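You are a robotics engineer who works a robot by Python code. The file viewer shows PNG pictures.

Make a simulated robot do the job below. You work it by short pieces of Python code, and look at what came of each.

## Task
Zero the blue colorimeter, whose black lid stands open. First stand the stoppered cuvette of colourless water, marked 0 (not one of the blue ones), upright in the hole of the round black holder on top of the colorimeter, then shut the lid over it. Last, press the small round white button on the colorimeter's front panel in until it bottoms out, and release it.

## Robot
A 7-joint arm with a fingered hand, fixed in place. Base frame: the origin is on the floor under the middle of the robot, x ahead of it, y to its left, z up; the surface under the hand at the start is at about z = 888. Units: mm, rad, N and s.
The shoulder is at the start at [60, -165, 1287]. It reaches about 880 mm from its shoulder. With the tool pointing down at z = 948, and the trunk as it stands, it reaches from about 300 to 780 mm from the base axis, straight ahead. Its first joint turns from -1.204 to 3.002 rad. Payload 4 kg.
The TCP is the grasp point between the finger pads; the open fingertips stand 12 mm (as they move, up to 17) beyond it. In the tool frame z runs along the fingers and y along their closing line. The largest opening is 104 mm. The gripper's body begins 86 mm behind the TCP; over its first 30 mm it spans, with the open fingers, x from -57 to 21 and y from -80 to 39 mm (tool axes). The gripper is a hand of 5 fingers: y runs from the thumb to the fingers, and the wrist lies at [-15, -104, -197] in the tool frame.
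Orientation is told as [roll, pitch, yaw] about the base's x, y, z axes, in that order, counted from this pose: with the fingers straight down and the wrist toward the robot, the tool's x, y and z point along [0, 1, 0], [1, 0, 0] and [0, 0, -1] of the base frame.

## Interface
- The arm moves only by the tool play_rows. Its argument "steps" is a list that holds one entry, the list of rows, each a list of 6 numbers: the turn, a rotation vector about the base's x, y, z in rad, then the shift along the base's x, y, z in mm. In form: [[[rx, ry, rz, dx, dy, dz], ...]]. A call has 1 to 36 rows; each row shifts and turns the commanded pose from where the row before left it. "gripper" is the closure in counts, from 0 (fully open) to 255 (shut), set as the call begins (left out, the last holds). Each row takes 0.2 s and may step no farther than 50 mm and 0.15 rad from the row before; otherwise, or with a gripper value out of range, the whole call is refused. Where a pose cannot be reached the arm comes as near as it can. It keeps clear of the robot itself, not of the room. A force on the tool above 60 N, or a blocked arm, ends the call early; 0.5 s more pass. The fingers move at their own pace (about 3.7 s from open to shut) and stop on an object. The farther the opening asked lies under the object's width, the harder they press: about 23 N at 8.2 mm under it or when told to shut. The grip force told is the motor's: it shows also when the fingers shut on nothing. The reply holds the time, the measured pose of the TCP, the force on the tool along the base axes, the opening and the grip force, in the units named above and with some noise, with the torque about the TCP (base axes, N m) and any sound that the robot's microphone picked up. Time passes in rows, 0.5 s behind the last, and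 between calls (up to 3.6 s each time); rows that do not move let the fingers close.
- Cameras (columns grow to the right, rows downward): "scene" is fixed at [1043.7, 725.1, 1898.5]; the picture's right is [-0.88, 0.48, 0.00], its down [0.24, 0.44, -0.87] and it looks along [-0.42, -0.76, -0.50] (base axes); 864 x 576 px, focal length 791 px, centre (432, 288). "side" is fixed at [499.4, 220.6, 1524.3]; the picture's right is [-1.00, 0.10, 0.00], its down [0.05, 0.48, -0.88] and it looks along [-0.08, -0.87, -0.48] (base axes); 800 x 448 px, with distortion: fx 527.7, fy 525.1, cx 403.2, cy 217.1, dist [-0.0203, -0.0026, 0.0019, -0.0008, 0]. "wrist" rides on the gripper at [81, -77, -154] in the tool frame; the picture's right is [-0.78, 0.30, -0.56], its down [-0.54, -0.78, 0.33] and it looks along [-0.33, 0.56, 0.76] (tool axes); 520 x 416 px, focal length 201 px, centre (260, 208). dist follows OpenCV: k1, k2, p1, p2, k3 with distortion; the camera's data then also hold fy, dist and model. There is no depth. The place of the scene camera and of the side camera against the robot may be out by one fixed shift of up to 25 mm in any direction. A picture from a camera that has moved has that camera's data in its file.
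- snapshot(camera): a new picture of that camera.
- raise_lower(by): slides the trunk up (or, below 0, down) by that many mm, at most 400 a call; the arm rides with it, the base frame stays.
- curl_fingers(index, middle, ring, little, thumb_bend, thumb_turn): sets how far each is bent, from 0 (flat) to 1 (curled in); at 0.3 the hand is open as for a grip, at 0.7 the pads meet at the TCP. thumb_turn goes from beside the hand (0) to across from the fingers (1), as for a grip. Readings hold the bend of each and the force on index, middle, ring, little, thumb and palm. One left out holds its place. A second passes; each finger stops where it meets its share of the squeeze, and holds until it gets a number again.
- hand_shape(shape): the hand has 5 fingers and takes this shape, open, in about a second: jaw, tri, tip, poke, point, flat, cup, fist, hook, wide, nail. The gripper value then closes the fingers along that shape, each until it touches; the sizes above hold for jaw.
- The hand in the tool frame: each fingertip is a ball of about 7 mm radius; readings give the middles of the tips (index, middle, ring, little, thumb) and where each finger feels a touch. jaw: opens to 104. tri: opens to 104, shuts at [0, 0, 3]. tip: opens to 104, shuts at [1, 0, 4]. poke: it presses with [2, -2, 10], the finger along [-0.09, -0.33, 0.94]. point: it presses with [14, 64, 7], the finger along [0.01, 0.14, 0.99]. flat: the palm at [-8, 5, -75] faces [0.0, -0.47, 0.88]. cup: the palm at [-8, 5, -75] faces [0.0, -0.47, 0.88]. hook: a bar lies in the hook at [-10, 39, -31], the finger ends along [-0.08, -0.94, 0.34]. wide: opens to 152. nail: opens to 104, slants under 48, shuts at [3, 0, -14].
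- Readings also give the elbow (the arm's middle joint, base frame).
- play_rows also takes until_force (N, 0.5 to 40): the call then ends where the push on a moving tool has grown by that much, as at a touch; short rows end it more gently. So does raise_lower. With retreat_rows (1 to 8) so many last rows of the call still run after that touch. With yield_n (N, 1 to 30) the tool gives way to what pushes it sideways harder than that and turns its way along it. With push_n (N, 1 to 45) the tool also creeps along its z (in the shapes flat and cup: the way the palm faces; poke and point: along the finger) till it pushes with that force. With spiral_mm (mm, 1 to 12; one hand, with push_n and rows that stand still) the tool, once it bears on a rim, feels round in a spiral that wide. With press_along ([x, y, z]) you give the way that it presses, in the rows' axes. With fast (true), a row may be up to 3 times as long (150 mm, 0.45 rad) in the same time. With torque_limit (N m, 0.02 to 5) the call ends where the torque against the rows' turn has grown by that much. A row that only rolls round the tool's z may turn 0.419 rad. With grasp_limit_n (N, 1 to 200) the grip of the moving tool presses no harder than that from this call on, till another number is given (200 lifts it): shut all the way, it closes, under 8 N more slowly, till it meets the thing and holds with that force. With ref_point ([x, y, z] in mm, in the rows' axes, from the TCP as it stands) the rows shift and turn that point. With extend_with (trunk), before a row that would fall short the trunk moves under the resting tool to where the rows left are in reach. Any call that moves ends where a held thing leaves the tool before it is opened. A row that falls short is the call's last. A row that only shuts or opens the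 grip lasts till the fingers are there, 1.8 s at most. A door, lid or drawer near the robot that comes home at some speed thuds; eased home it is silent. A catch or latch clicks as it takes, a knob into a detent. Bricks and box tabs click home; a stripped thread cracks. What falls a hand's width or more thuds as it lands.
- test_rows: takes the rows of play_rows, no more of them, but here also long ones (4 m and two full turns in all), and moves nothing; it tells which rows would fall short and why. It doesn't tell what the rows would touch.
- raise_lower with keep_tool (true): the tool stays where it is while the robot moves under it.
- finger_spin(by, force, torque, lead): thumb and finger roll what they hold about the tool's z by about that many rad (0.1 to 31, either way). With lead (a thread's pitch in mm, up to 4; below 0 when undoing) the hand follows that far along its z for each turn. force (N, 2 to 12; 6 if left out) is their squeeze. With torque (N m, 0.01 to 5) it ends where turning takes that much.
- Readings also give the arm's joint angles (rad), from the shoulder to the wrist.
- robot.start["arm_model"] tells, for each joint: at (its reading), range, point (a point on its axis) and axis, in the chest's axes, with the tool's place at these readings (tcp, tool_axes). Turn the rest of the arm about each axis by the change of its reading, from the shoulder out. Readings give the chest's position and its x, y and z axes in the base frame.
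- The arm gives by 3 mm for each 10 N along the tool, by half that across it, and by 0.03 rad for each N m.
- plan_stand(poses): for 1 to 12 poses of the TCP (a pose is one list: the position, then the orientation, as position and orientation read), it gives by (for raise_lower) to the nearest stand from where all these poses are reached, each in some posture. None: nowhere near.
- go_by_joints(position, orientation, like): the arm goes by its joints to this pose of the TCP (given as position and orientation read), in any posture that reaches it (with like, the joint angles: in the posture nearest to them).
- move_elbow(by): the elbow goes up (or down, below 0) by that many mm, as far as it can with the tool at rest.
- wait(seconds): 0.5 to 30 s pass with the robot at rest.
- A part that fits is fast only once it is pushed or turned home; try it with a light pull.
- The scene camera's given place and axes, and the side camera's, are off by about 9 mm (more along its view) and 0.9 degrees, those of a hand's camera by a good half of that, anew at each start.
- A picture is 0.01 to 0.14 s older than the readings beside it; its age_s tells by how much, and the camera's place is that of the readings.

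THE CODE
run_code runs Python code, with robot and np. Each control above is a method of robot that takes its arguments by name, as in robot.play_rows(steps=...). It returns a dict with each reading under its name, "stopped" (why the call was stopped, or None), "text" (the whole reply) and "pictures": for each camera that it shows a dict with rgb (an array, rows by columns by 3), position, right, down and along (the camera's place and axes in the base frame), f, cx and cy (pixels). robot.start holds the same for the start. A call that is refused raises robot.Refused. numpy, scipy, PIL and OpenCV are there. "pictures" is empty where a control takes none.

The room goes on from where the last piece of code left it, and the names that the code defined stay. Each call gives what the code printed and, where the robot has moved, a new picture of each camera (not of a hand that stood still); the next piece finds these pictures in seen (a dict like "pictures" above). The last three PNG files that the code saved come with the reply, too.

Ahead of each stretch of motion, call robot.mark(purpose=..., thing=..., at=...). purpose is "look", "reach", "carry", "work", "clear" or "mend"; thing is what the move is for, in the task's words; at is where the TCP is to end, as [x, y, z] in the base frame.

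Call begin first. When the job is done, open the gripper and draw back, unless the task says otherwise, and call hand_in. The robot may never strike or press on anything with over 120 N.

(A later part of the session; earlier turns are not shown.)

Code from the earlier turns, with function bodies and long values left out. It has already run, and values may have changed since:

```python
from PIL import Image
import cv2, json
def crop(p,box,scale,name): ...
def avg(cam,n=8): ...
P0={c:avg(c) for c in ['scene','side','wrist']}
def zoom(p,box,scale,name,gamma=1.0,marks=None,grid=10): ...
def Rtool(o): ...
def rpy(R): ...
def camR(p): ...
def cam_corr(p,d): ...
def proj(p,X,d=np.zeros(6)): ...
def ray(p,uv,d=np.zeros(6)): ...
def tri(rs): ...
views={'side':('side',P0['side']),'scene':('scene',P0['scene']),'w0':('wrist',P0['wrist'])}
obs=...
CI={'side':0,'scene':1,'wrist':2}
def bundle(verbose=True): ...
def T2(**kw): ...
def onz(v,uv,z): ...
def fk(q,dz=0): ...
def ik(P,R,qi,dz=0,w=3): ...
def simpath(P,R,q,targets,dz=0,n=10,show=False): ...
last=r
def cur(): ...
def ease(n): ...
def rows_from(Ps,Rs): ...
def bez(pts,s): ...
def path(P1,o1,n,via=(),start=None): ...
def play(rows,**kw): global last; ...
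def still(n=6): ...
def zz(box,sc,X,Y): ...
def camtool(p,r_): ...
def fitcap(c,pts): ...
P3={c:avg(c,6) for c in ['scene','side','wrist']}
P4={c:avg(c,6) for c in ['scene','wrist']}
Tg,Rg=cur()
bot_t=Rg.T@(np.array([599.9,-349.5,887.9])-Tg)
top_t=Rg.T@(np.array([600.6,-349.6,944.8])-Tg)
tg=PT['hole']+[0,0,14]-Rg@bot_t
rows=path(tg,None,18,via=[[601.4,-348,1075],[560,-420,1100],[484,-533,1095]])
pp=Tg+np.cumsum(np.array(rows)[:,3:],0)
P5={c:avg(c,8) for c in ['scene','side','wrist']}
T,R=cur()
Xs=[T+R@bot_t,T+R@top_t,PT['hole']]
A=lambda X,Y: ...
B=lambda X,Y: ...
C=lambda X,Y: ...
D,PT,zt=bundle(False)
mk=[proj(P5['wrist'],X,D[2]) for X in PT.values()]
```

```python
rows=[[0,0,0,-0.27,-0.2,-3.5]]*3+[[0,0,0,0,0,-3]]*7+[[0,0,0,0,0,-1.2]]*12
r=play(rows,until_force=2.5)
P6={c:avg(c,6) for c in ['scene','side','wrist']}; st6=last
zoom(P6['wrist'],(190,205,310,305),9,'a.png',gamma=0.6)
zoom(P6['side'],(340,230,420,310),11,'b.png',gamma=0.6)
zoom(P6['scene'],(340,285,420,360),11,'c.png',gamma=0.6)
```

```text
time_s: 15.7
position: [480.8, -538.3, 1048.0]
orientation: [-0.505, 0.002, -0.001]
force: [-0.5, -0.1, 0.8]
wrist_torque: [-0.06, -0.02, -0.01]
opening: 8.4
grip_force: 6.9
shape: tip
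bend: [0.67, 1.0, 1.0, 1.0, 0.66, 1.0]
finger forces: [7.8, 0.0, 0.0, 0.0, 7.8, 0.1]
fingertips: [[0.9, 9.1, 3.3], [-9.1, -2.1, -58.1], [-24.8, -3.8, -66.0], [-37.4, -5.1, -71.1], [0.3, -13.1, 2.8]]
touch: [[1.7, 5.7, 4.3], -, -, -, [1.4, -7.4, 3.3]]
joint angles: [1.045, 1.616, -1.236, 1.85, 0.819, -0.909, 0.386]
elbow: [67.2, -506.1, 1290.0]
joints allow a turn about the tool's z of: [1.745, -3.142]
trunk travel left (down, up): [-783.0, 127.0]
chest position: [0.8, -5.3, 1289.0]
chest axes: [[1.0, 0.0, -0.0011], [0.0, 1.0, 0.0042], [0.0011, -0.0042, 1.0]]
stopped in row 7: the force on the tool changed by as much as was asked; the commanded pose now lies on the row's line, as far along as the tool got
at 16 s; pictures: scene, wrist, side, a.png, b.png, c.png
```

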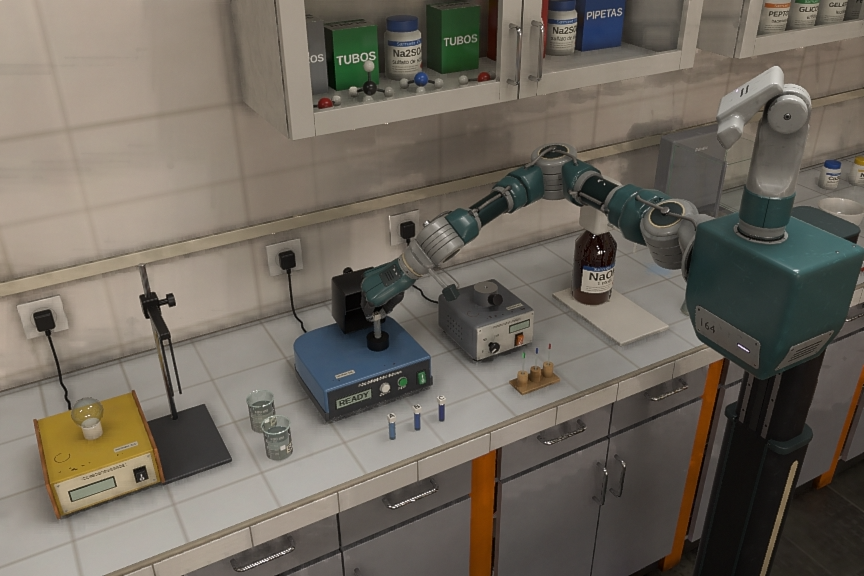

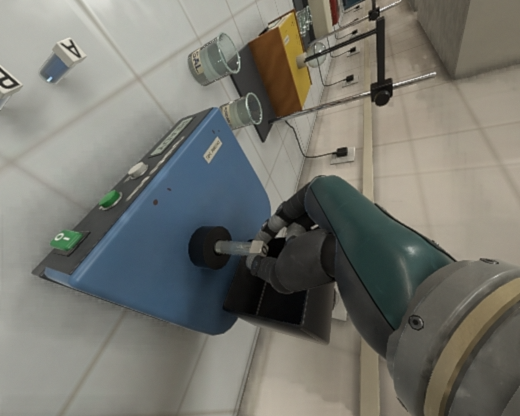

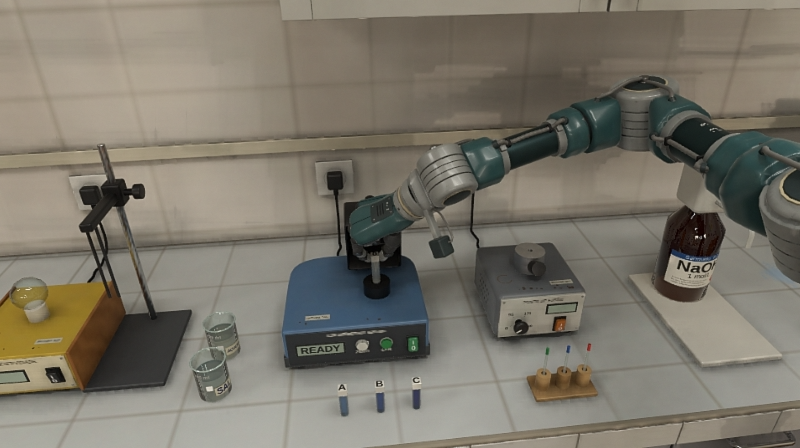

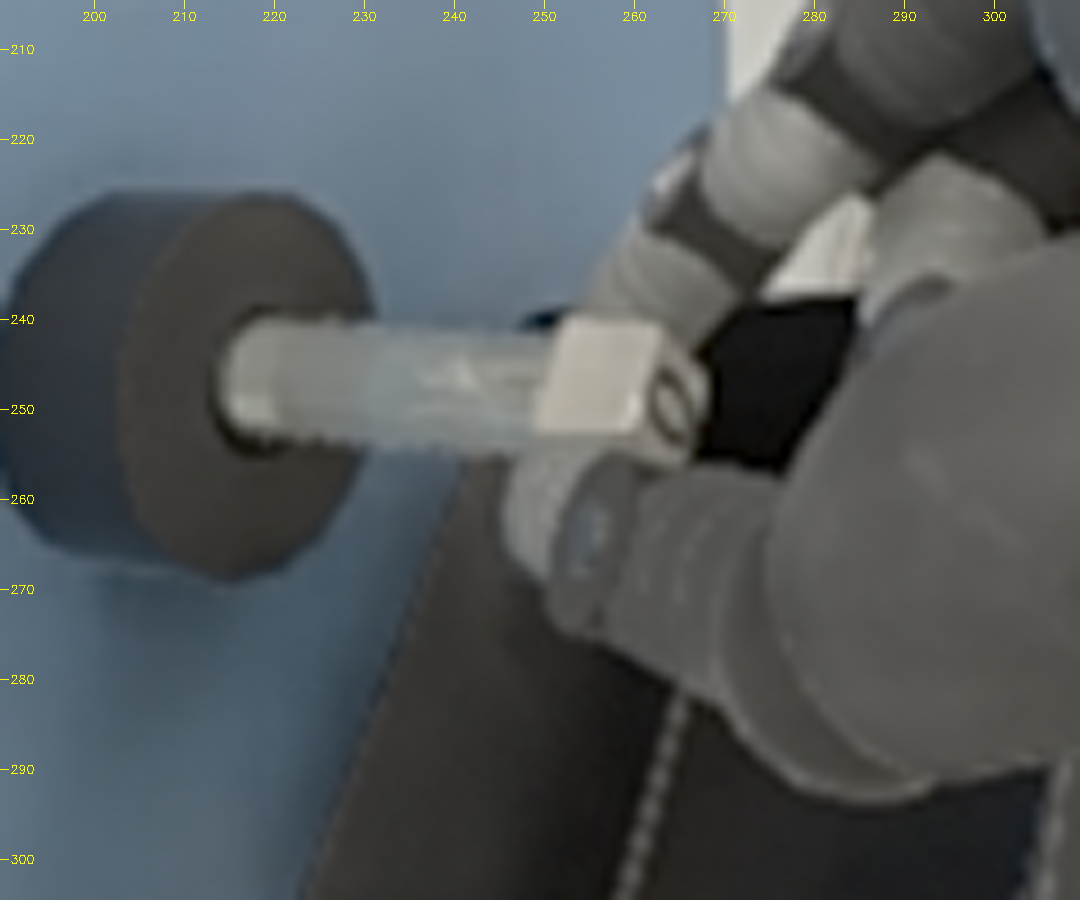

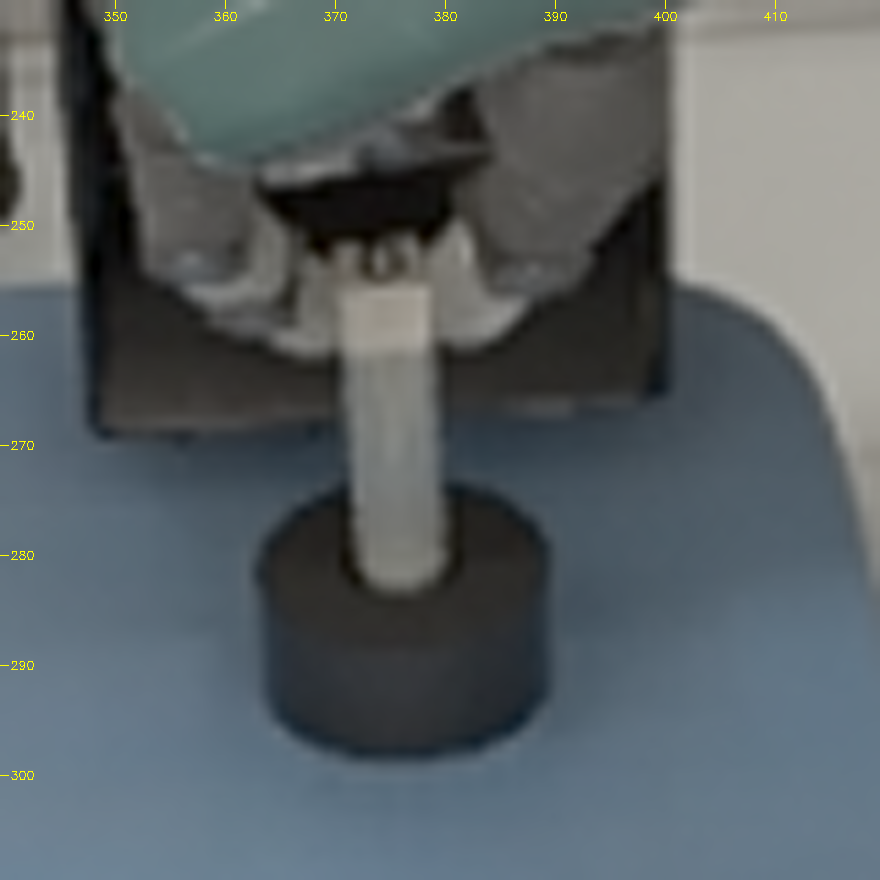

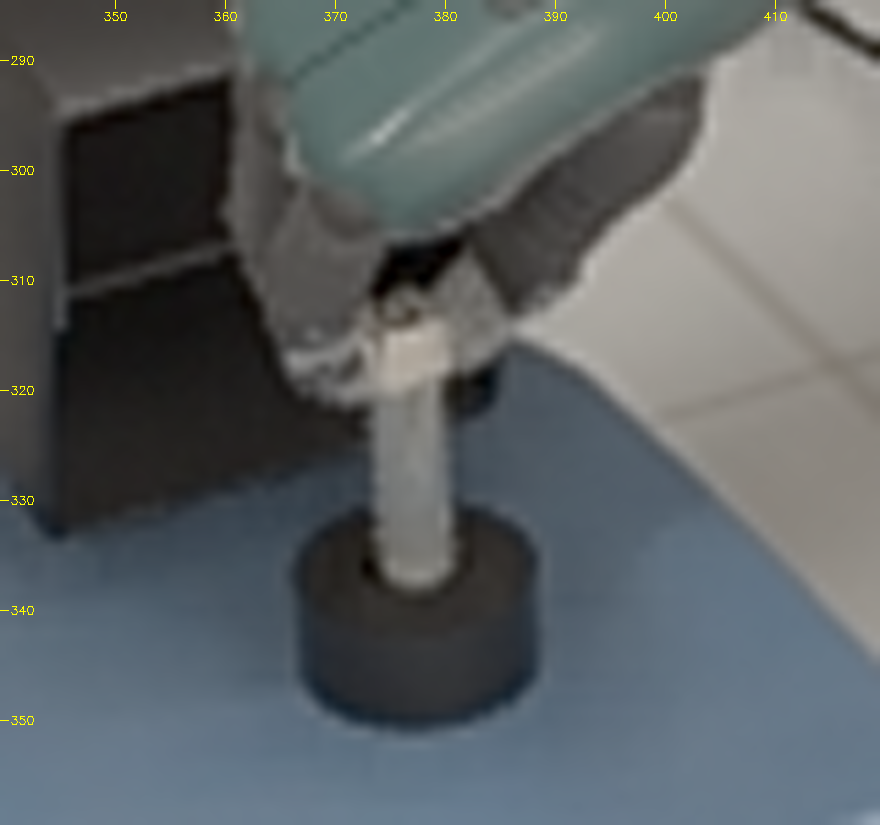

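```python
rows=[[0,0,0,0,-1.0,0.2],[0,0,0,0,0,-1],[0,0,0,0,0,-2]]+[[0,0,0,0,0,-3]]*4+[[0,0,0,0,0,-1.2]]*13
r=play(rows,until_force=3)
P6={c:avg(c,6) for c in ['scene','side','wrist']}; st6=last
zoom(P6['wrist'],(190,205,310,305),9,'a.png',gamma=0.6)
zoom(P6['side'],(340,230,420,310),11,'b.png',gamma=0.6)
zoom(P6['scene'],(340,285,420,360),11,'c.png',gamma=0.6)
```

```text
time_s: 17.2
position: [482.2, -539.8, 1048.0]
orientation: [-0.505, 0.002, 0.0]
force: [-0.1, 0.5, -0.5]
wrist_torque: [-0.02, 0.0, 0.01]
opening: 8.3
grip_force: 8.0
shape: tip
bend: [0.65, 1.0, 1.0, 1.0, 0.66, 1.0]
finger forces: [7.3, 0.1, 0.1, 0.1, 7.5, 0.0]
fingertips: [[0.1, 11.7, 4.2], [-9.1, -2.1, -58.1], [-24.8, -3.8, -66.0], [-37.4, -5.1, -71.1], [1.2, -12.4, 3.1]]
touch: [[1.0, 7.1, 4.1], -, -, -, [0.3, -5.9, 3.2]]
joint angles: [1.04, 1.616, -1.234, 1.847, 0.82, -0.906, 0.382]
elbow: [67.2, -506.1, 1290.0]
joints allow a turn about the tool's z of: [1.745, -3.142]
trunk travel left (down, up): [-783.0, 127.0]
chest position: [1.1, -5.6, 1289.0]
chest axes: [[1.0, 0.0001, -0.0014], [-0.0001, 1.0, 0.0044], [0.0014, -0.0044, 1.0]]
stopped in row 5: the force on the tool changed by as much as was asked; the commanded pose now lies on the row's line, as far along as the tool got
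at 17 s; pictures: scene, wrist, side, a.png, b.png, c.png
```

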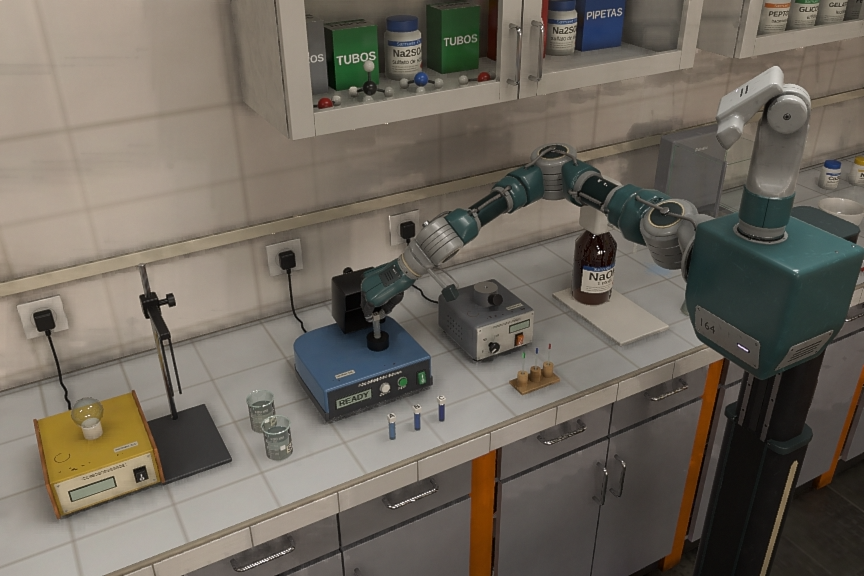

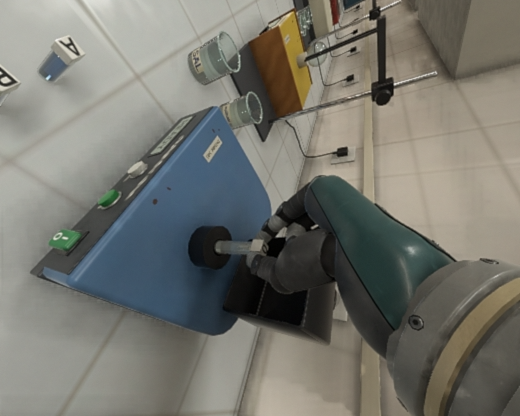

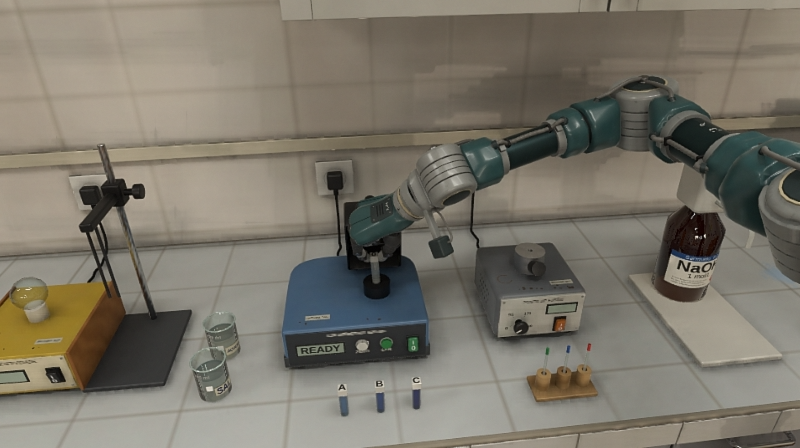

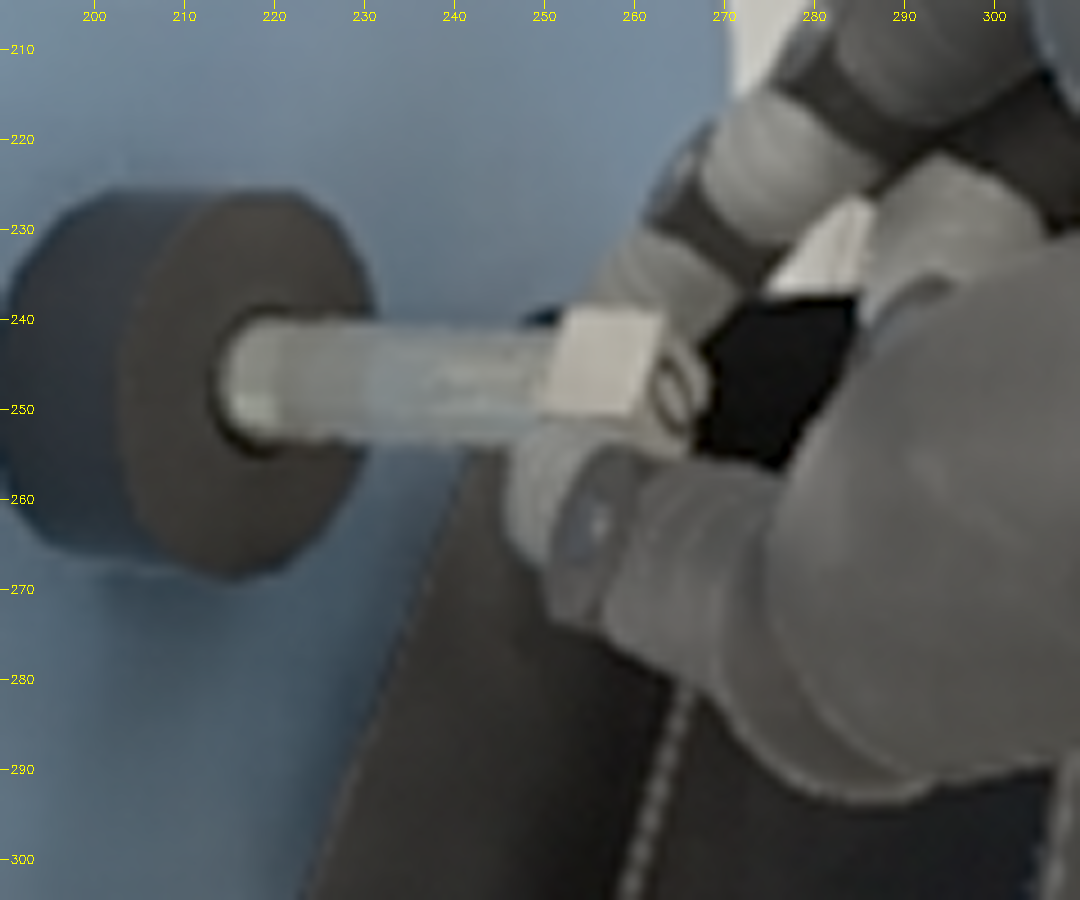

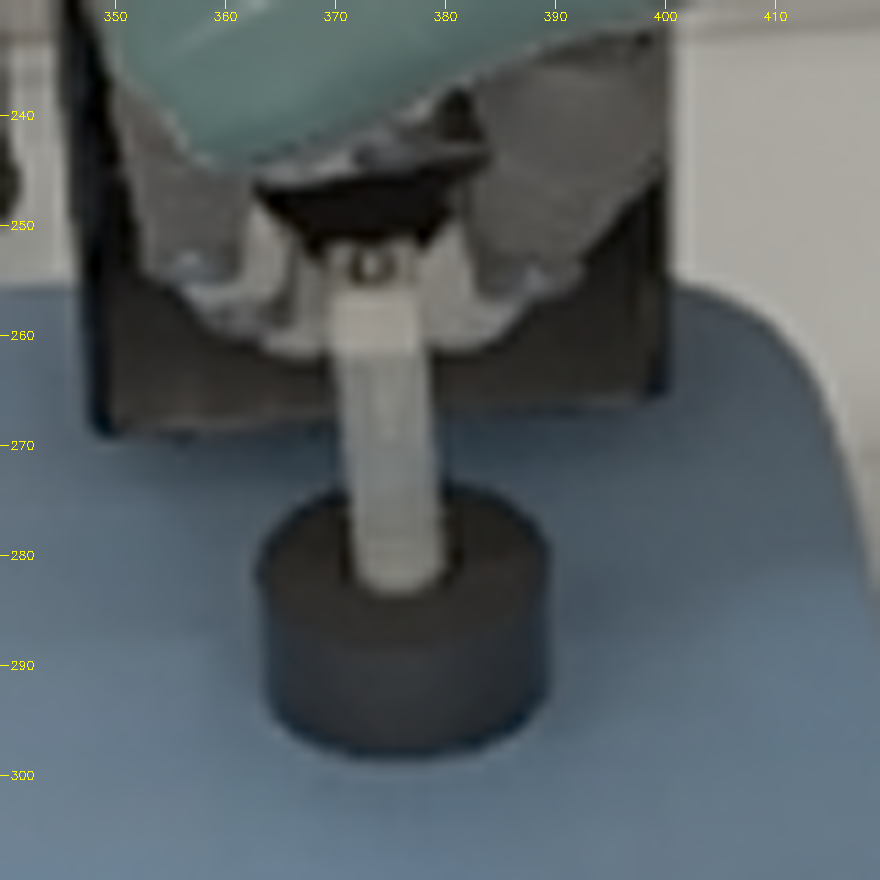

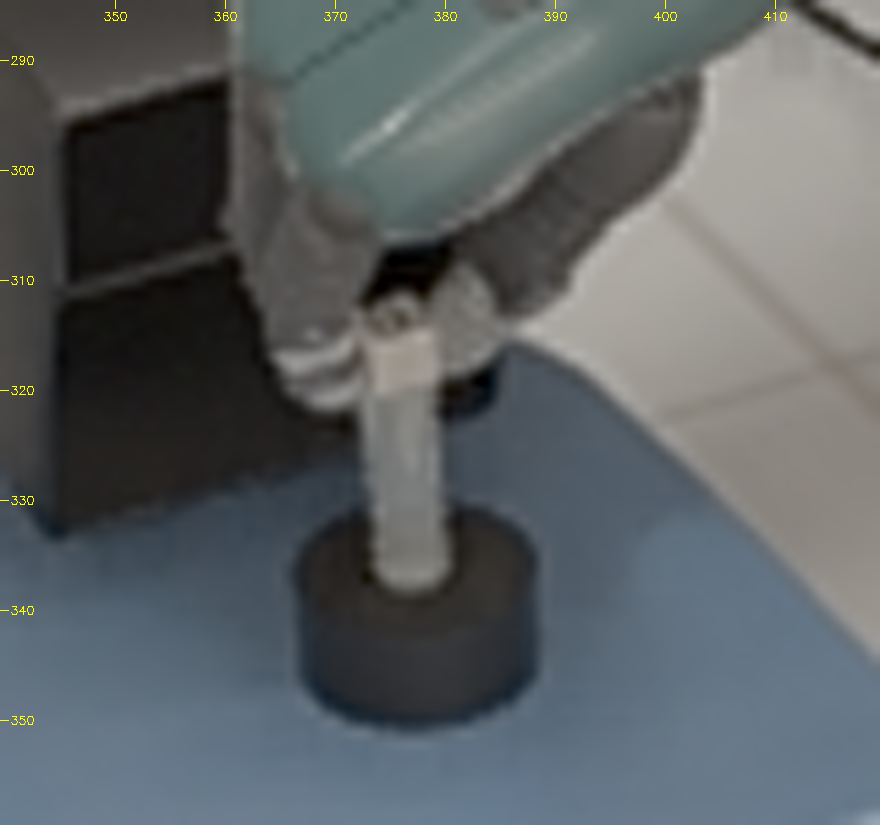

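```python
def raydist(p,uv,X,d):
    c,v=ray(p,uv,d); n=np.cross(v,[0,0,1]);n/=np.linalg.norm(n); return float((c-X)@n)
B=lambda X,Y: zz((115,270),6,X,Y)
print('B',[round(raydist(P3['wrist'],B(*u),PT['capB'],D[2]),2) for u in [(310,533),(450,618),(238,650),(400,752)]])
print('A',[round(raydist(P3['wrist'],B(*u),PT['capA'],D[2]),2) for u in [(490,124),(640,161),(455,216),(620,267)]])
from scipy.ndimage import map_coordinates
def rectify(p,d,z,c=(480,-540),half=30,sc=15,gamma=0.5,gain=1.0):
    g=(np.arange(2*half*sc)+0.5)/sc-half
    XX,YY=np.meshgrid(c[0]-g,c[1]+g)
    uv=proj(p,np.c_[XX.ravel(),YY.ravel(),np.full(XX.size,z)],d)
    im=np.stack([map_coordinates(p['rgbf'][:,:,k],[uv[:,1],uv[:,0]],order=3).reshape(XX.shape) for k in range(3)],2)
    return im
def show(im,gamma=0.5,gain=1): return np.ascontiguousarray((255*(np.clip(im*gain,0,255)/255)**gamma).astype(np.uint8))
P6={c:avg(c,20) for c in ['scene','side','wrist']}
zh=PT['hole'][2]
tiles=[]
for ps in (dict(wrist=P5['wrist'],side=P0['side'],scene=P0['scene']),P6):
    row=[]
    for c in ['wrist','side','scene']:
        a=show(rectify(ps[c],D[CI[c]],zh,half=26,sc=8),gain=1.5)
        for rr in (8.5,23): cv2.circle(a,(208,208),int(rr*8),(255,0,0),1)
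        row.append(a)
    tiles.append(np.hstack(row))
Image.fromarray(np.vstack(tiles)).save('a.png')
zoom(P6['wrist'],(200,228,256,266),20,'b.png',gamma=0.5)
print(P6['wrist']['rgbf'][236:259,210:228].mean(2).round().astype(int))
```

```text
B [-7.22, -6.57, 6.13, 5.77]
A [-7.45, -7.36, 6.31, 6.41]
[[ 25  25  25  25  26  26  26  27  27  27  27  27  26  25  23  22  22  22]
 [ 24  24  24  24  26  27  28  28  29  28  28  28  26  24  23  21  21  21]
 [ 24  24  24  24  25  27  28  28  27  24  23  26  25  24  23  21  20  19]
 [ 24  24  24  25  26  27  25  18  13  13  13  13  19  20  20  19  22  22]
 [ 24  24  25  25  27  24  16  23  33  42  43  37  37  33  32  35  44  44]
 [ 25  25  25  25  24  19  24  46  67  74  75  75  74  67  67  68  70  71]
 [ 24  24  25  24  19  26  47  77  88  88  86  80  77  76  77  77  78  79]
 [ 24  24  24  23  21  40  72  88  89  87  85  76  74  76  76  77  80  80]
 [ 24  23  23  21  28  51  88  91  89  88  85  77  76  77  78  81  82  81]
 [ 23  23  22  21  36  59  91  91  89  89  84  77  77  78  79  82  82  82]
 [ 23  23  21  17  36  61  89  90  89  87  81  75  75  77  80  81  81  81]
 [ 23  23  22  16  40  68  88  87  87  86  78  73  74  76  80  79  79  79]
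 [ 23  24  23  16  39  69  93  91  90  89  78  71  73  75  77  78  78  78]
 [ 23  24  23  13  27  61 111 108 104 102  86  72  72  74  76  78  78  79]
 [ 24  25  23  13  19  51  99 107 105 103  85  66  65  68  71  73  74  74]
 [ 24  24  24  17  10  33  69  92  96  97  85  65  62  64  66  69  70  71]
 [ 23  24  24  23   7  11  32  51  58  72  71  63  61  60  64  72  71  72]
 [ 23  23  24  24  14   3   7  19  33  42  42  41  44  46  56  58  48  46]
 [ 23  23  22  23  22  12   5   3  11  14  13  16  21  23  26  26  21  20]
 [ 23  22  22  22  23  20  14   7   5   6  10  15  17  17  16  16  17  18]
 [ 22  22  21  21  22  22  21  20  19  17  19  19  19  19  18  18  18  18]
 [ 22  22  21  21  21  21  20  19  18  18  18  17  18  19  19  18  18  18]
 [ 22  22  22  22  21  20  19  18  17  17  18  18  18  19  19  19  18  18]]
at 17 s; pictures: a.png, b.png
```

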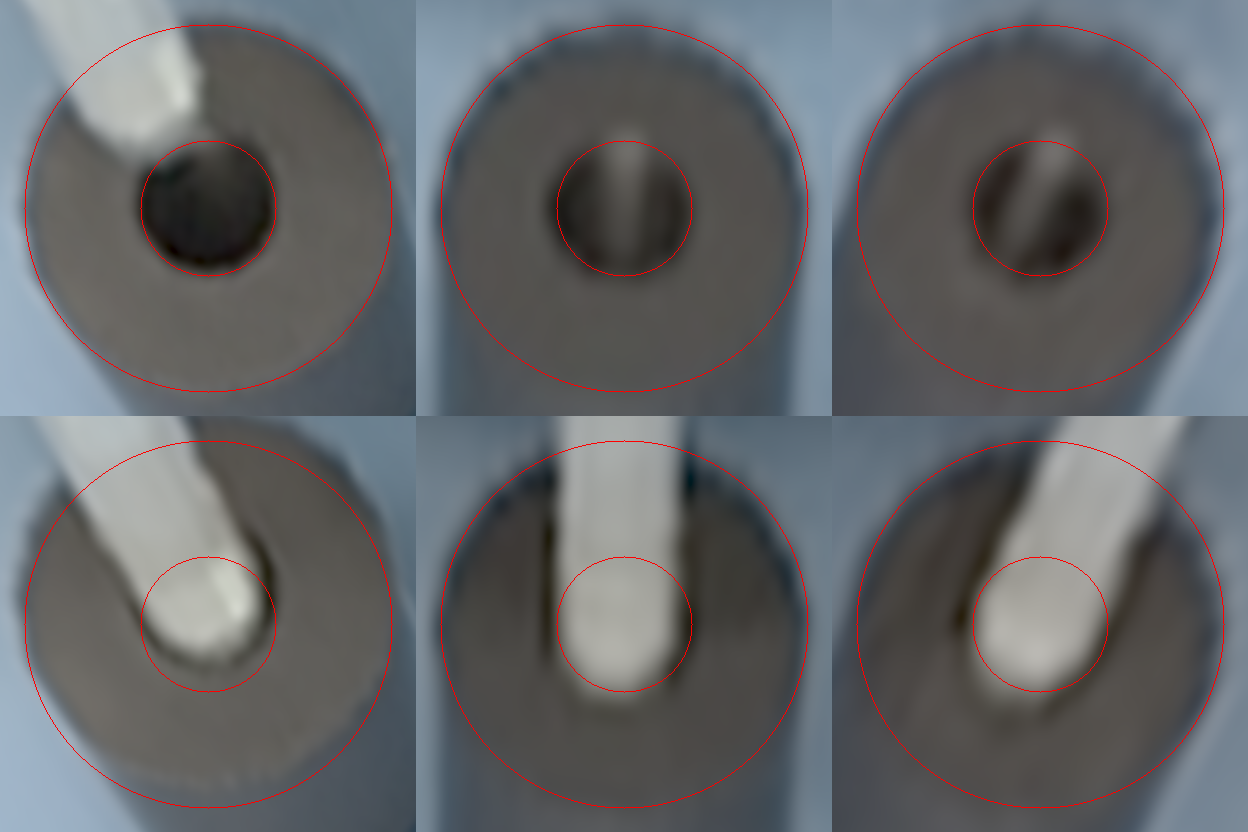

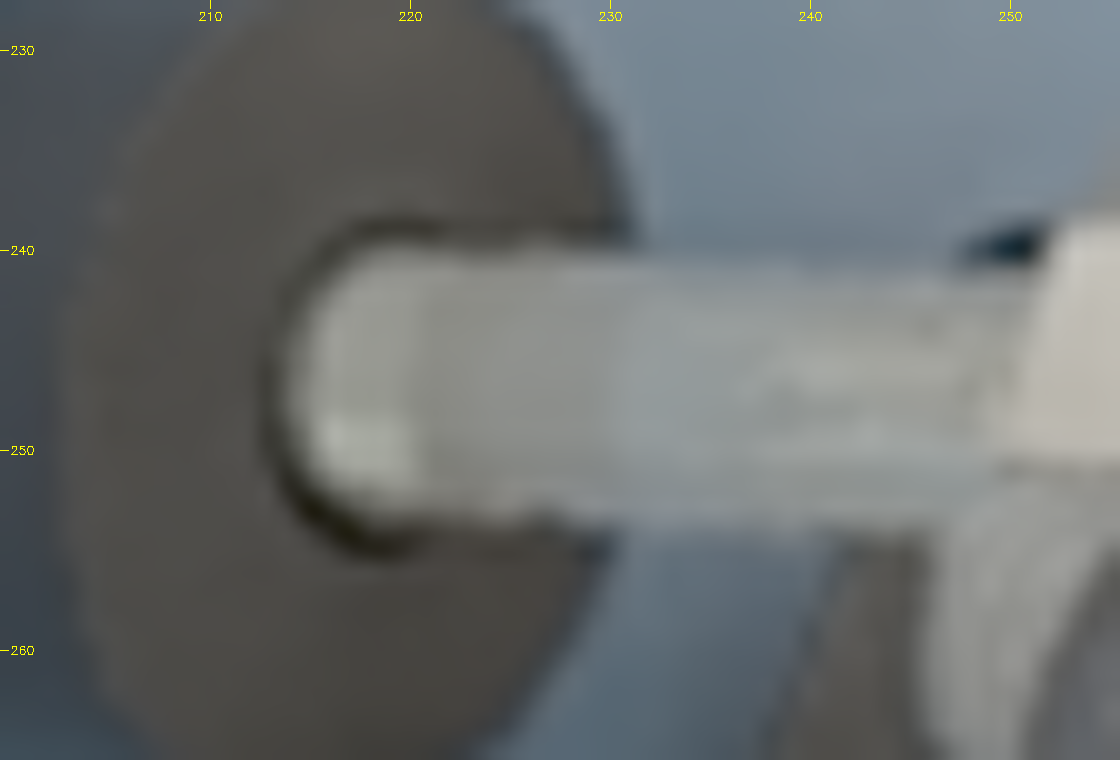

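```python
def vplane(p,d,X,half=30,zr=(-30,60),step=0.1,zs=1.0):
    c,_=cam_corr(p,d); v=X-c; v[2]=0; v/=np.linalg.norm(v); n=np.cross(v,[0,0,1])
    s=np.arange(-half,half,step); z=np.arange(zr[1],zr[0],-zs)
    SS,ZZ=np.meshgrid(s,z)
    uv=proj(p,X+SS.ravel()[:,None]*n+ZZ.ravel()[:,None]*np.array([0,0,1.]),d)
    im=np.stack([map_coordinates(p['rgbf'][:,:,k],[uv[:,1],uv[:,0]],order=3).reshape(SS.shape) for k in range(3)],2)
    return im,s,z,n
def edge(prof,s,lo,hi,sign):
    g=np.gradient(prof)*sign; m=(s>lo)&(s<hi); w=np.clip(g[m]-0.3*g[m].max(),0,None); return (w*s[m]).sum()/w.sum()
def offs(Ps,zlo=3,save=None):
    A_=[];b_=[];bt=[];ims=[]
    for c in ['wrist','side','scene']:
        im,s,z,n=vplane(Ps[c],D[CI[c]],PT['hole'].copy())
        ims.append(cv2.resize(show(im,0.6),(400,600)))
        ph=im[(z<-3)&(z>-18)][:,:,2].mean(0)
        h0,h1=edge(ph,s,-27,-18,-1),edge(ph,s,18,27,1)
        out=[]
        for a,b in ((zlo,zlo+7),(12,24),(26,40)):
            pt=im[(z>=a)&(z<=b)][:,:,0].mean(0)
            t0,t1=edge(pt,s,-12,-3,1),edge(pt,s,3,12,-1); out.append((round((t0+t1)/2-(h0+h1)/2,2),round(t1-t0,1)))
        print(c,n.round(2),'holder',round((h0+h1)/2,2),round(h1-h0,1),'tube',np.array(out).tolist())
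        A_.append(n[:2]);b_.append(out[0][0]);bt.append(out[2][0])
    print('low',np.linalg.lstsq(np.array(A_),b_,rcond=None)[:2],'high',np.linalg.lstsq(np.array(A_),bt,rcond=None)[:2])
    if save: Image.fromarray(np.hstack(ims)).save(save)
offs(P6,save='a.png')
offs(P5,zlo=17,save='b.png')
```

```text
wrist [-0.89 -0.45  0.  ] holder 1.36 45.7 tube [[-0.36, 13.4], [-0.7, 13.6], [-1.27, 12.1]]
side [-1.    0.03  0.  ] holder -0.28 46.1 tube [[-0.78, 13.8], [-1.09, 13.7], [-1.54, 13.9]]
scene [-0.91  0.41  0.  ] holder 0.04 45.9 tube [[-0.83, 13.5], [-1.05, 13.5], [-1.45, 14.2]]
low (array([ 0.70635171, -0.53703174]), array([0.00501762])) high (array([ 1.52069274, -0.1754372 ]), array([0.00032607]))
wrist [-0.9  -0.44  0.  ] holder 0.17 46.4 tube [[-1.01, 13.6], [-1.16, 13.2], [-0.78, 13.4]]
side [-1.    0.03  0.  ] holder -0.27 46.2 tube [[-0.43, 13.7], [-0.48, 13.6], [-0.59, 13.7]]
scene [-0.91  0.41  0.  ] holder 0.07 45.9 tube [[0.07, 13.9], [0.04, 13.7], [-0.18, 13.3]]
low (array([0.48757023, 1.27468138]), array([0.00029633])) high (array([0.55441894, 0.70368052]), array([0.00583563]))
at 17 s; pictures: a.png, b.png
```

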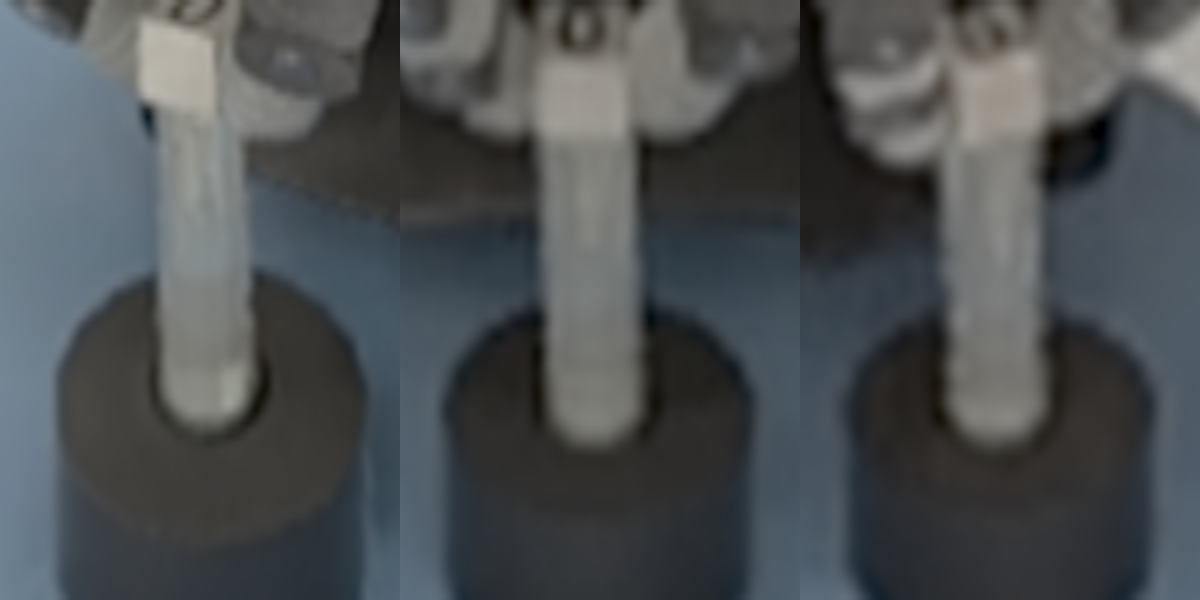

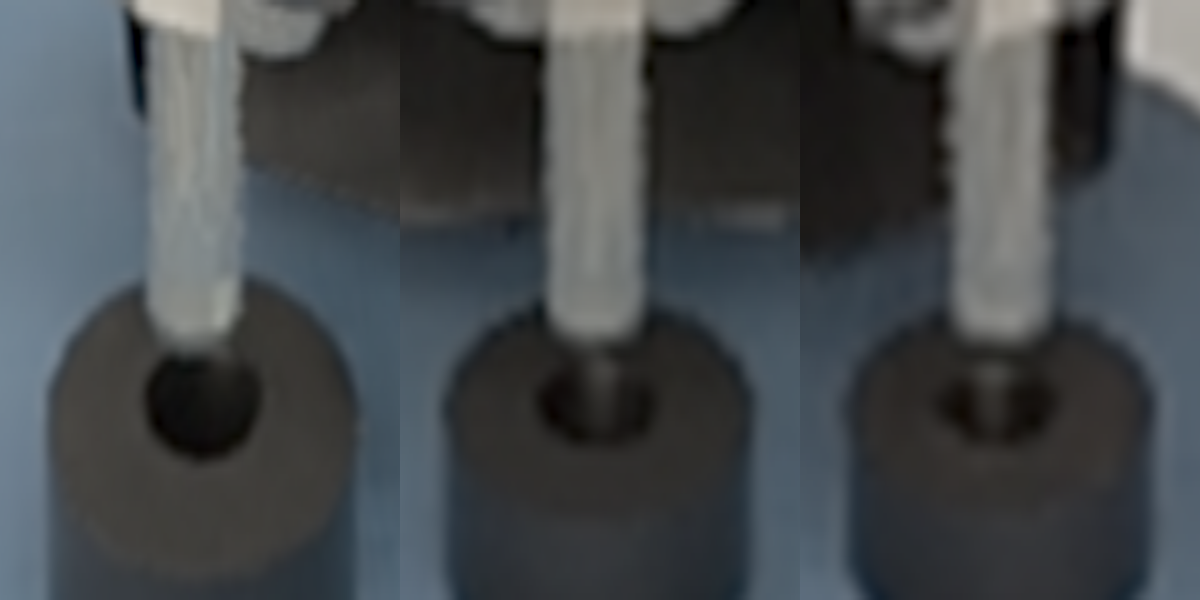

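```python
robot.mark(purpose='mend',thing='stoppered cuvette of colourless water, marked 0',at=[480,-539.2,1049])
r=play([[0,-0.005,0,0,0,1.2],[0,-0.012,0,-0.3,0.3,0],[0,-0.011,0,-0.25,0.3,0]],ref_point=[-1.5,-1,-54])
P7={c:avg(c,12) for c in ['scene','side','wrist']}
offs(P7,zlo=4,save='a.png')
```

```text
time_s: 18.3
position: [479.2, -536.7, 1049.2]
orientation: [-0.506, -0.031, -0.001]
force: [0.2, -1.0, -0.1]
wrist_torque: [0.03, 0.01, 0.03]
opening: 8.3
grip_force: 7.4
shape: tip
bend: [0.65, 1.0, 1.0, 1.0, 0.66, 1.0]
finger forces: [7.4, 0.0, 0.0, 0.0, 7.5, 0.0]
fingertips: [[0.9, 11.8, 3.6], [-9.1, -2.1, -58.1], [-24.8, -3.8, -66.0], [-37.4, -5.1, -71.1], [1.2, -12.4, 3.1]]
touch: [[0.7, 7.0, 3.6], -, -, -, [1.1, -6.8, 3.1]]
joint angles: [1.033, 1.639, -1.244, 1.871, 0.782, -0.873, 0.433]
elbow: [60.1, -506.7, 1294.8]
joints allow a turn about the tool's z of: [1.745, -3.316]
trunk travel left (down, up): [-783.0, 127.0]
chest position: [0.9, -5.4, 1289.0]
chest axes: [[1.0, 0.0, -0.0013], [0.0, 1.0, 0.0043], [0.0013, -0.0043, 1.0]]
wrist [-0.88 -0.47  0.  ] holder 1.29 46.1 tube [[0.17, 13.6], [0.03, 13.6], [-0.39, 12.3]]
side [-1.    0.03  0.  ] holder -0.28 46.1 tube [[0.48, 13.2], [0.26, 13.9], [0.3, 13.7]]
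scene [-0.91  0.41  0.  ] holder 0.04 45.9 tube [[0.86, 13.1], [0.54, 14.3], [0.83, 14.4]]
low (array([-0.54445148,  0.74725339]), array([0.01313988])) high (array([-0.27751175,  1.36861838]), array([0.00096435]))
at 18 s; pictures: scene, wrist, side, a.png
```

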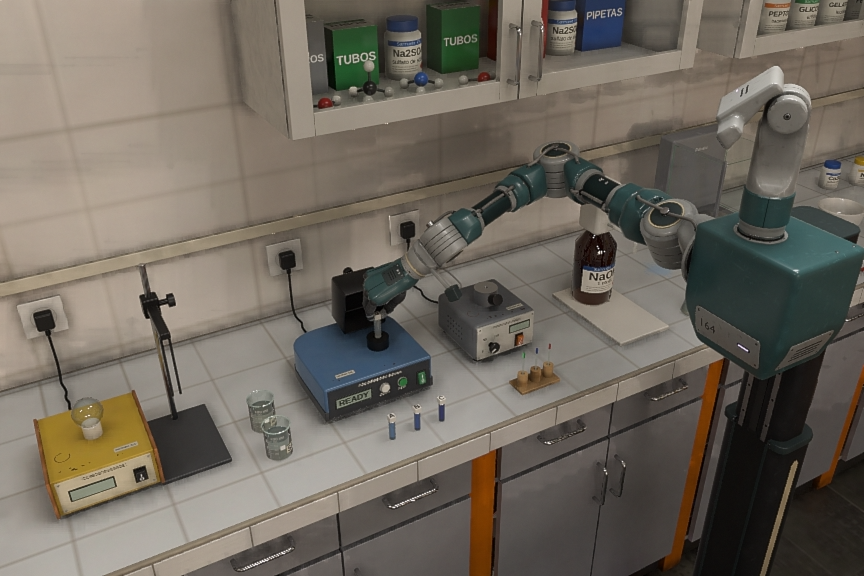

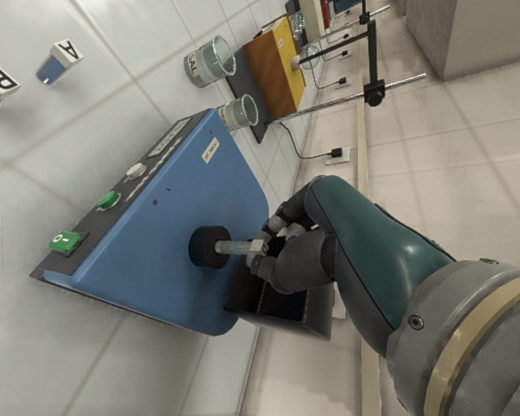

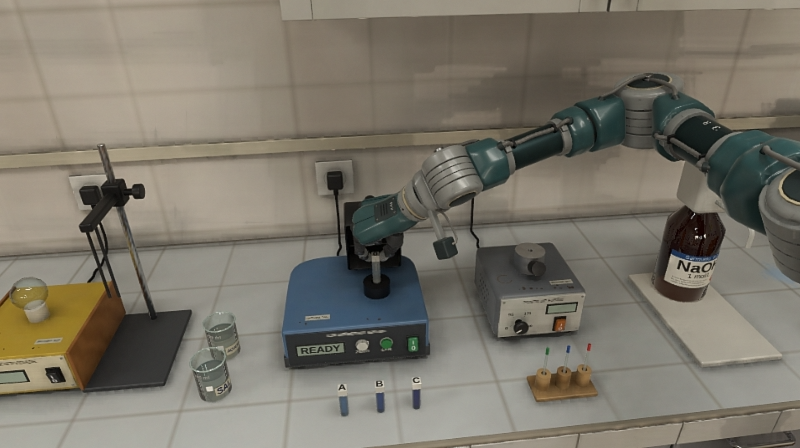

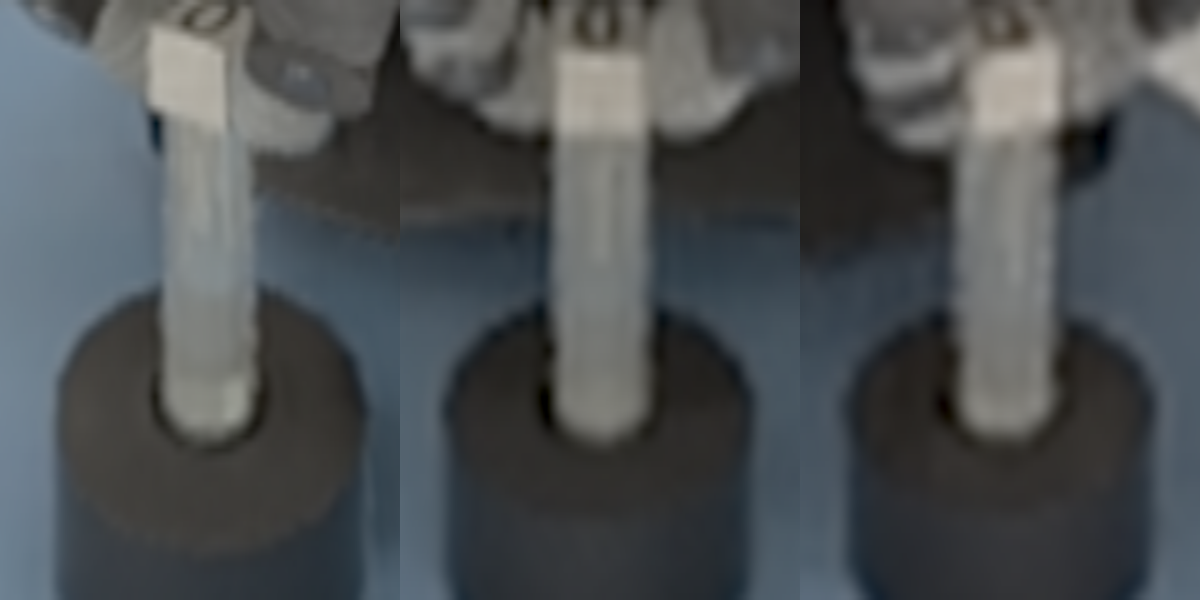

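```python
robot.mark(purpose='carry',thing='stoppered cuvette of colourless water, marked 0',at=[480,-538,1026])
rows=[[0,0,0,0.4,-0.45,0],[0,0,0,0,0,-0.6],[0,0,0,0,0,-1],[0,0,0,0,0,-1.2],[0,0,0,0,0,-1.5],[0,0,0,0,0,-2]]+[[0,0,0,0,0,-3]]*4+[[0,0,0,0,0,-1.2]]*12
r=play(rows,until_force=2.5)
P8={c:avg(c,8) for c in ['scene','side','wrist']}
offs(P8,zlo=4,save='a.png')
```

```text
time_s: 22.0
position: [480.0, -538.7, 1028.4]
orientation: [-0.504, -0.028, -0.002]
force: [0.3, 0.6, 0.3]
wrist_torque: [0.03, -0.02, 0.03]
opening: 6.9
grip_force: 7.7
shape: tip
bend: [0.65, 1.0, 1.0, 1.0, 0.66, 1.0]
finger forces: [7.8, 0.1, 0.0, 0.0, 8.0, 0.0]
fingertips: [[1.1, 11.9, 4.8], [-9.1, -2.1, -58.1], [-24.8, -3.8, -66.0], [-37.4, -5.1, -71.1], [0.2, -12.5, 2.7]]
touch: [[0.6, 7.0, 4.2], -, -, -, [0.4, -7.4, 2.8]]
joint angles: [1.0, 1.62, -1.271, 1.85, 0.728, -0.834, 0.485]
elbow: [64.2, -507.9, 1292.4]
joints allow a turn about the tool's z of: [2.618, -3.316]
trunk travel left (down, up): [-783.0, 127.0]
chest position: [0.7, -5.2, 1289.0]
chest axes: [[1.0, 0.0, -0.0011], [0.0, 1.0, 0.0041], [0.0011, -0.0041, 1.0]]
stopped in row 16: the force on the tool changed by as much as was asked; the commanded pose now lies on the row's line, as far along as the tool got
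wrist [-0.89 -0.47  0.  ] holder -0.1 46.4 tube [[0.8, 13.6], [-0.45, 10.7], [-1.59, 14.6]]
side [-1.    0.03  0.  ] holder -0.29 46.0 tube [[0.44, 13.4], [-0.21, 13.8], [-1.14, 14.4]]
scene [-0.91  0.41  0.  ] holder -0.05 45.8 tube [[0.01, 14.4], [0.18, 14.4], [-0.27, 16.1]]
low (array([-0.44139009, -0.91056804]), array([0.00147636])) high (array([1.06643445, 1.51868421]), array([0.02596258]))
at 22 s; pictures: scene, wrist, side, a.png
```

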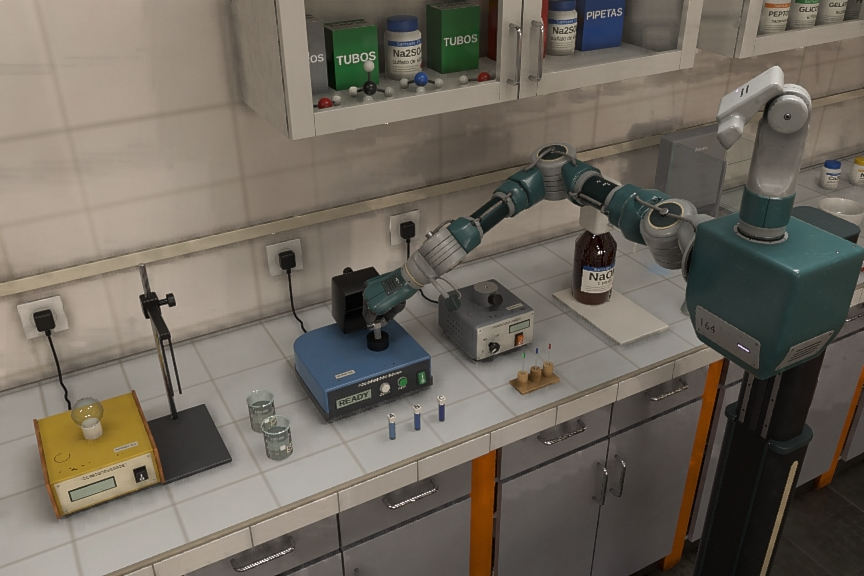

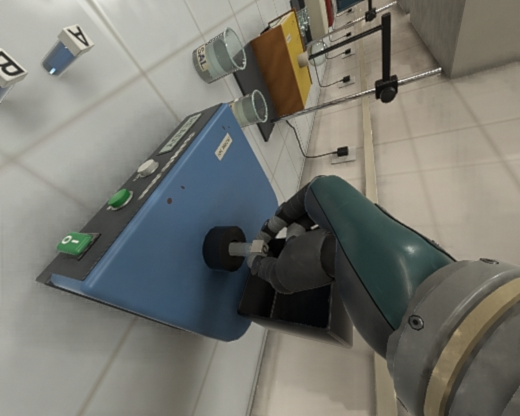

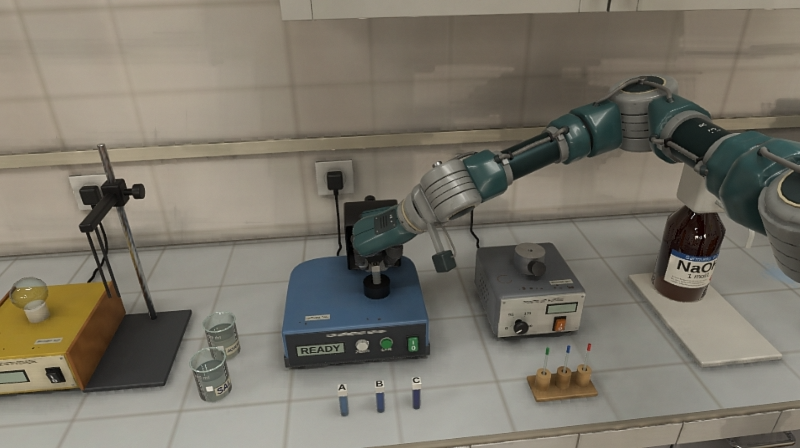

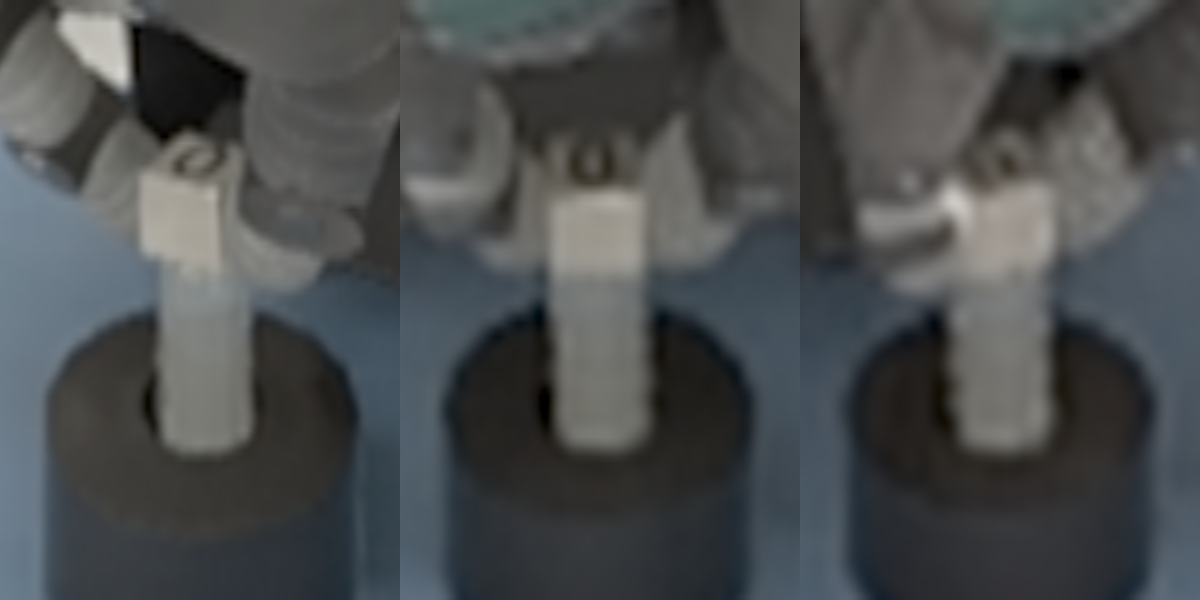

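```python
A=lambda X,Y: zz((200,230),8,X,Y); B=lambda X,Y: zz((10,30),4,X,Y)
for n,uv in dict(lidHR=A(104,614),lidBR=A(920,884),capA=B(215,107),t1=B(484,206),spot1=B(599,641),spot2=B(542,691),label=B(775,487),dispBR=B(527,516),dispTR=B(568,502)).items(): obs[n]['w5']=uv
D,PT,zt=bundle(False)
for n in PT:
    if n[:3] in('lid','kno','hol','whi','gre','dis','spo','lab'): print(n,PT[n].round(1))
mk=[proj(P8['wrist'],X,D[2]) for X in PT.values()]
zoom(P8['wrist'],(195,215,365,360),7,'a.png',gamma=0.5,marks=mk)
zoom(P8['wrist'],(20,90,240,300),5,'b.png',gamma=0.7,marks=mk,grid=20)
T,R=cur()
q=simpath(T,R,np.array(last['joint angles']),[([481,-540,1130],[-0.4,0,0]),([481,-677,1130],[0.25,0,0]),([481,-677,1088],[0.25,0,0]),([481,-602,1112],[-0.35,0,0]),([481,-512,1075],[-0.9,0,0])])
```

```text
white [ 512.2 -442.5  934.9]
green [ 472.4 -440.2  936.8]
hole [ 480.1 -539.8  994. ]
spot1 [ 500.9 -466.   972.6]
spot2 [ 481.8 -462.8  972.5]
label [ 582.7 -480.3  971.2]
lidFL [ 527.5 -586.8 1082.8]
lidFR [ 431.2 -589.2 1080.9]
lidBL [ 528.9 -652.  1094.7]
lidBR [ 432.4 -652.6 1094.6]
lidHL [ 529.4 -603.4  978.3]
lidHR [ 431.3 -606.   977.4]
knob [ 480.7 -679.3 1083.6]
dispTR [ 542.2 -448.   941.7]
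dispBR [ 542.5 -448.7  919.8]
[481, -540, 1130] [-0.4, 0, 0] q [ 1.15  1.64 -1.09  1.78  1.13 -1.04  0.14] err 0.0 elbow [  58. -505. 1299.] wrist [ 377. -477. 1317.]
[481, -677, 1130] [0.25, 0, 0] q [ 1.48  1.21 -1.02  0.34  1.76 -1.45 -0.82] err 0.2 elbow [ 195. -477. 1287.] wrist [ 376. -740. 1317.]
[481, -677, 1088] [0.25, 0, 0] q [ 1.34  1.21 -0.99  0.35  1.85 -1.39 -0.86] err 0.0 elbow [ 193. -478. 1268.] wrist [ 377. -740. 1275.]
[481, -602, 1112] [-0.35, 0, 0] q [ 1.09  1.64 -1.08  1.56  1.31 -0.91 -0.09] err 0.0 elbow [  59. -505. 1299.] wrist [ 377. -548. 1302.]
[481, -512, 1075] [-0.9, 0, 0] q [ 0.97  1.52 -1.2   2.02  0.36 -1.26  0.49] err 0.0 elbow [  94. -504. 1273.] wrist [ 377. -367. 1209.]
at 22 s; pictures: a.png, b.png
```

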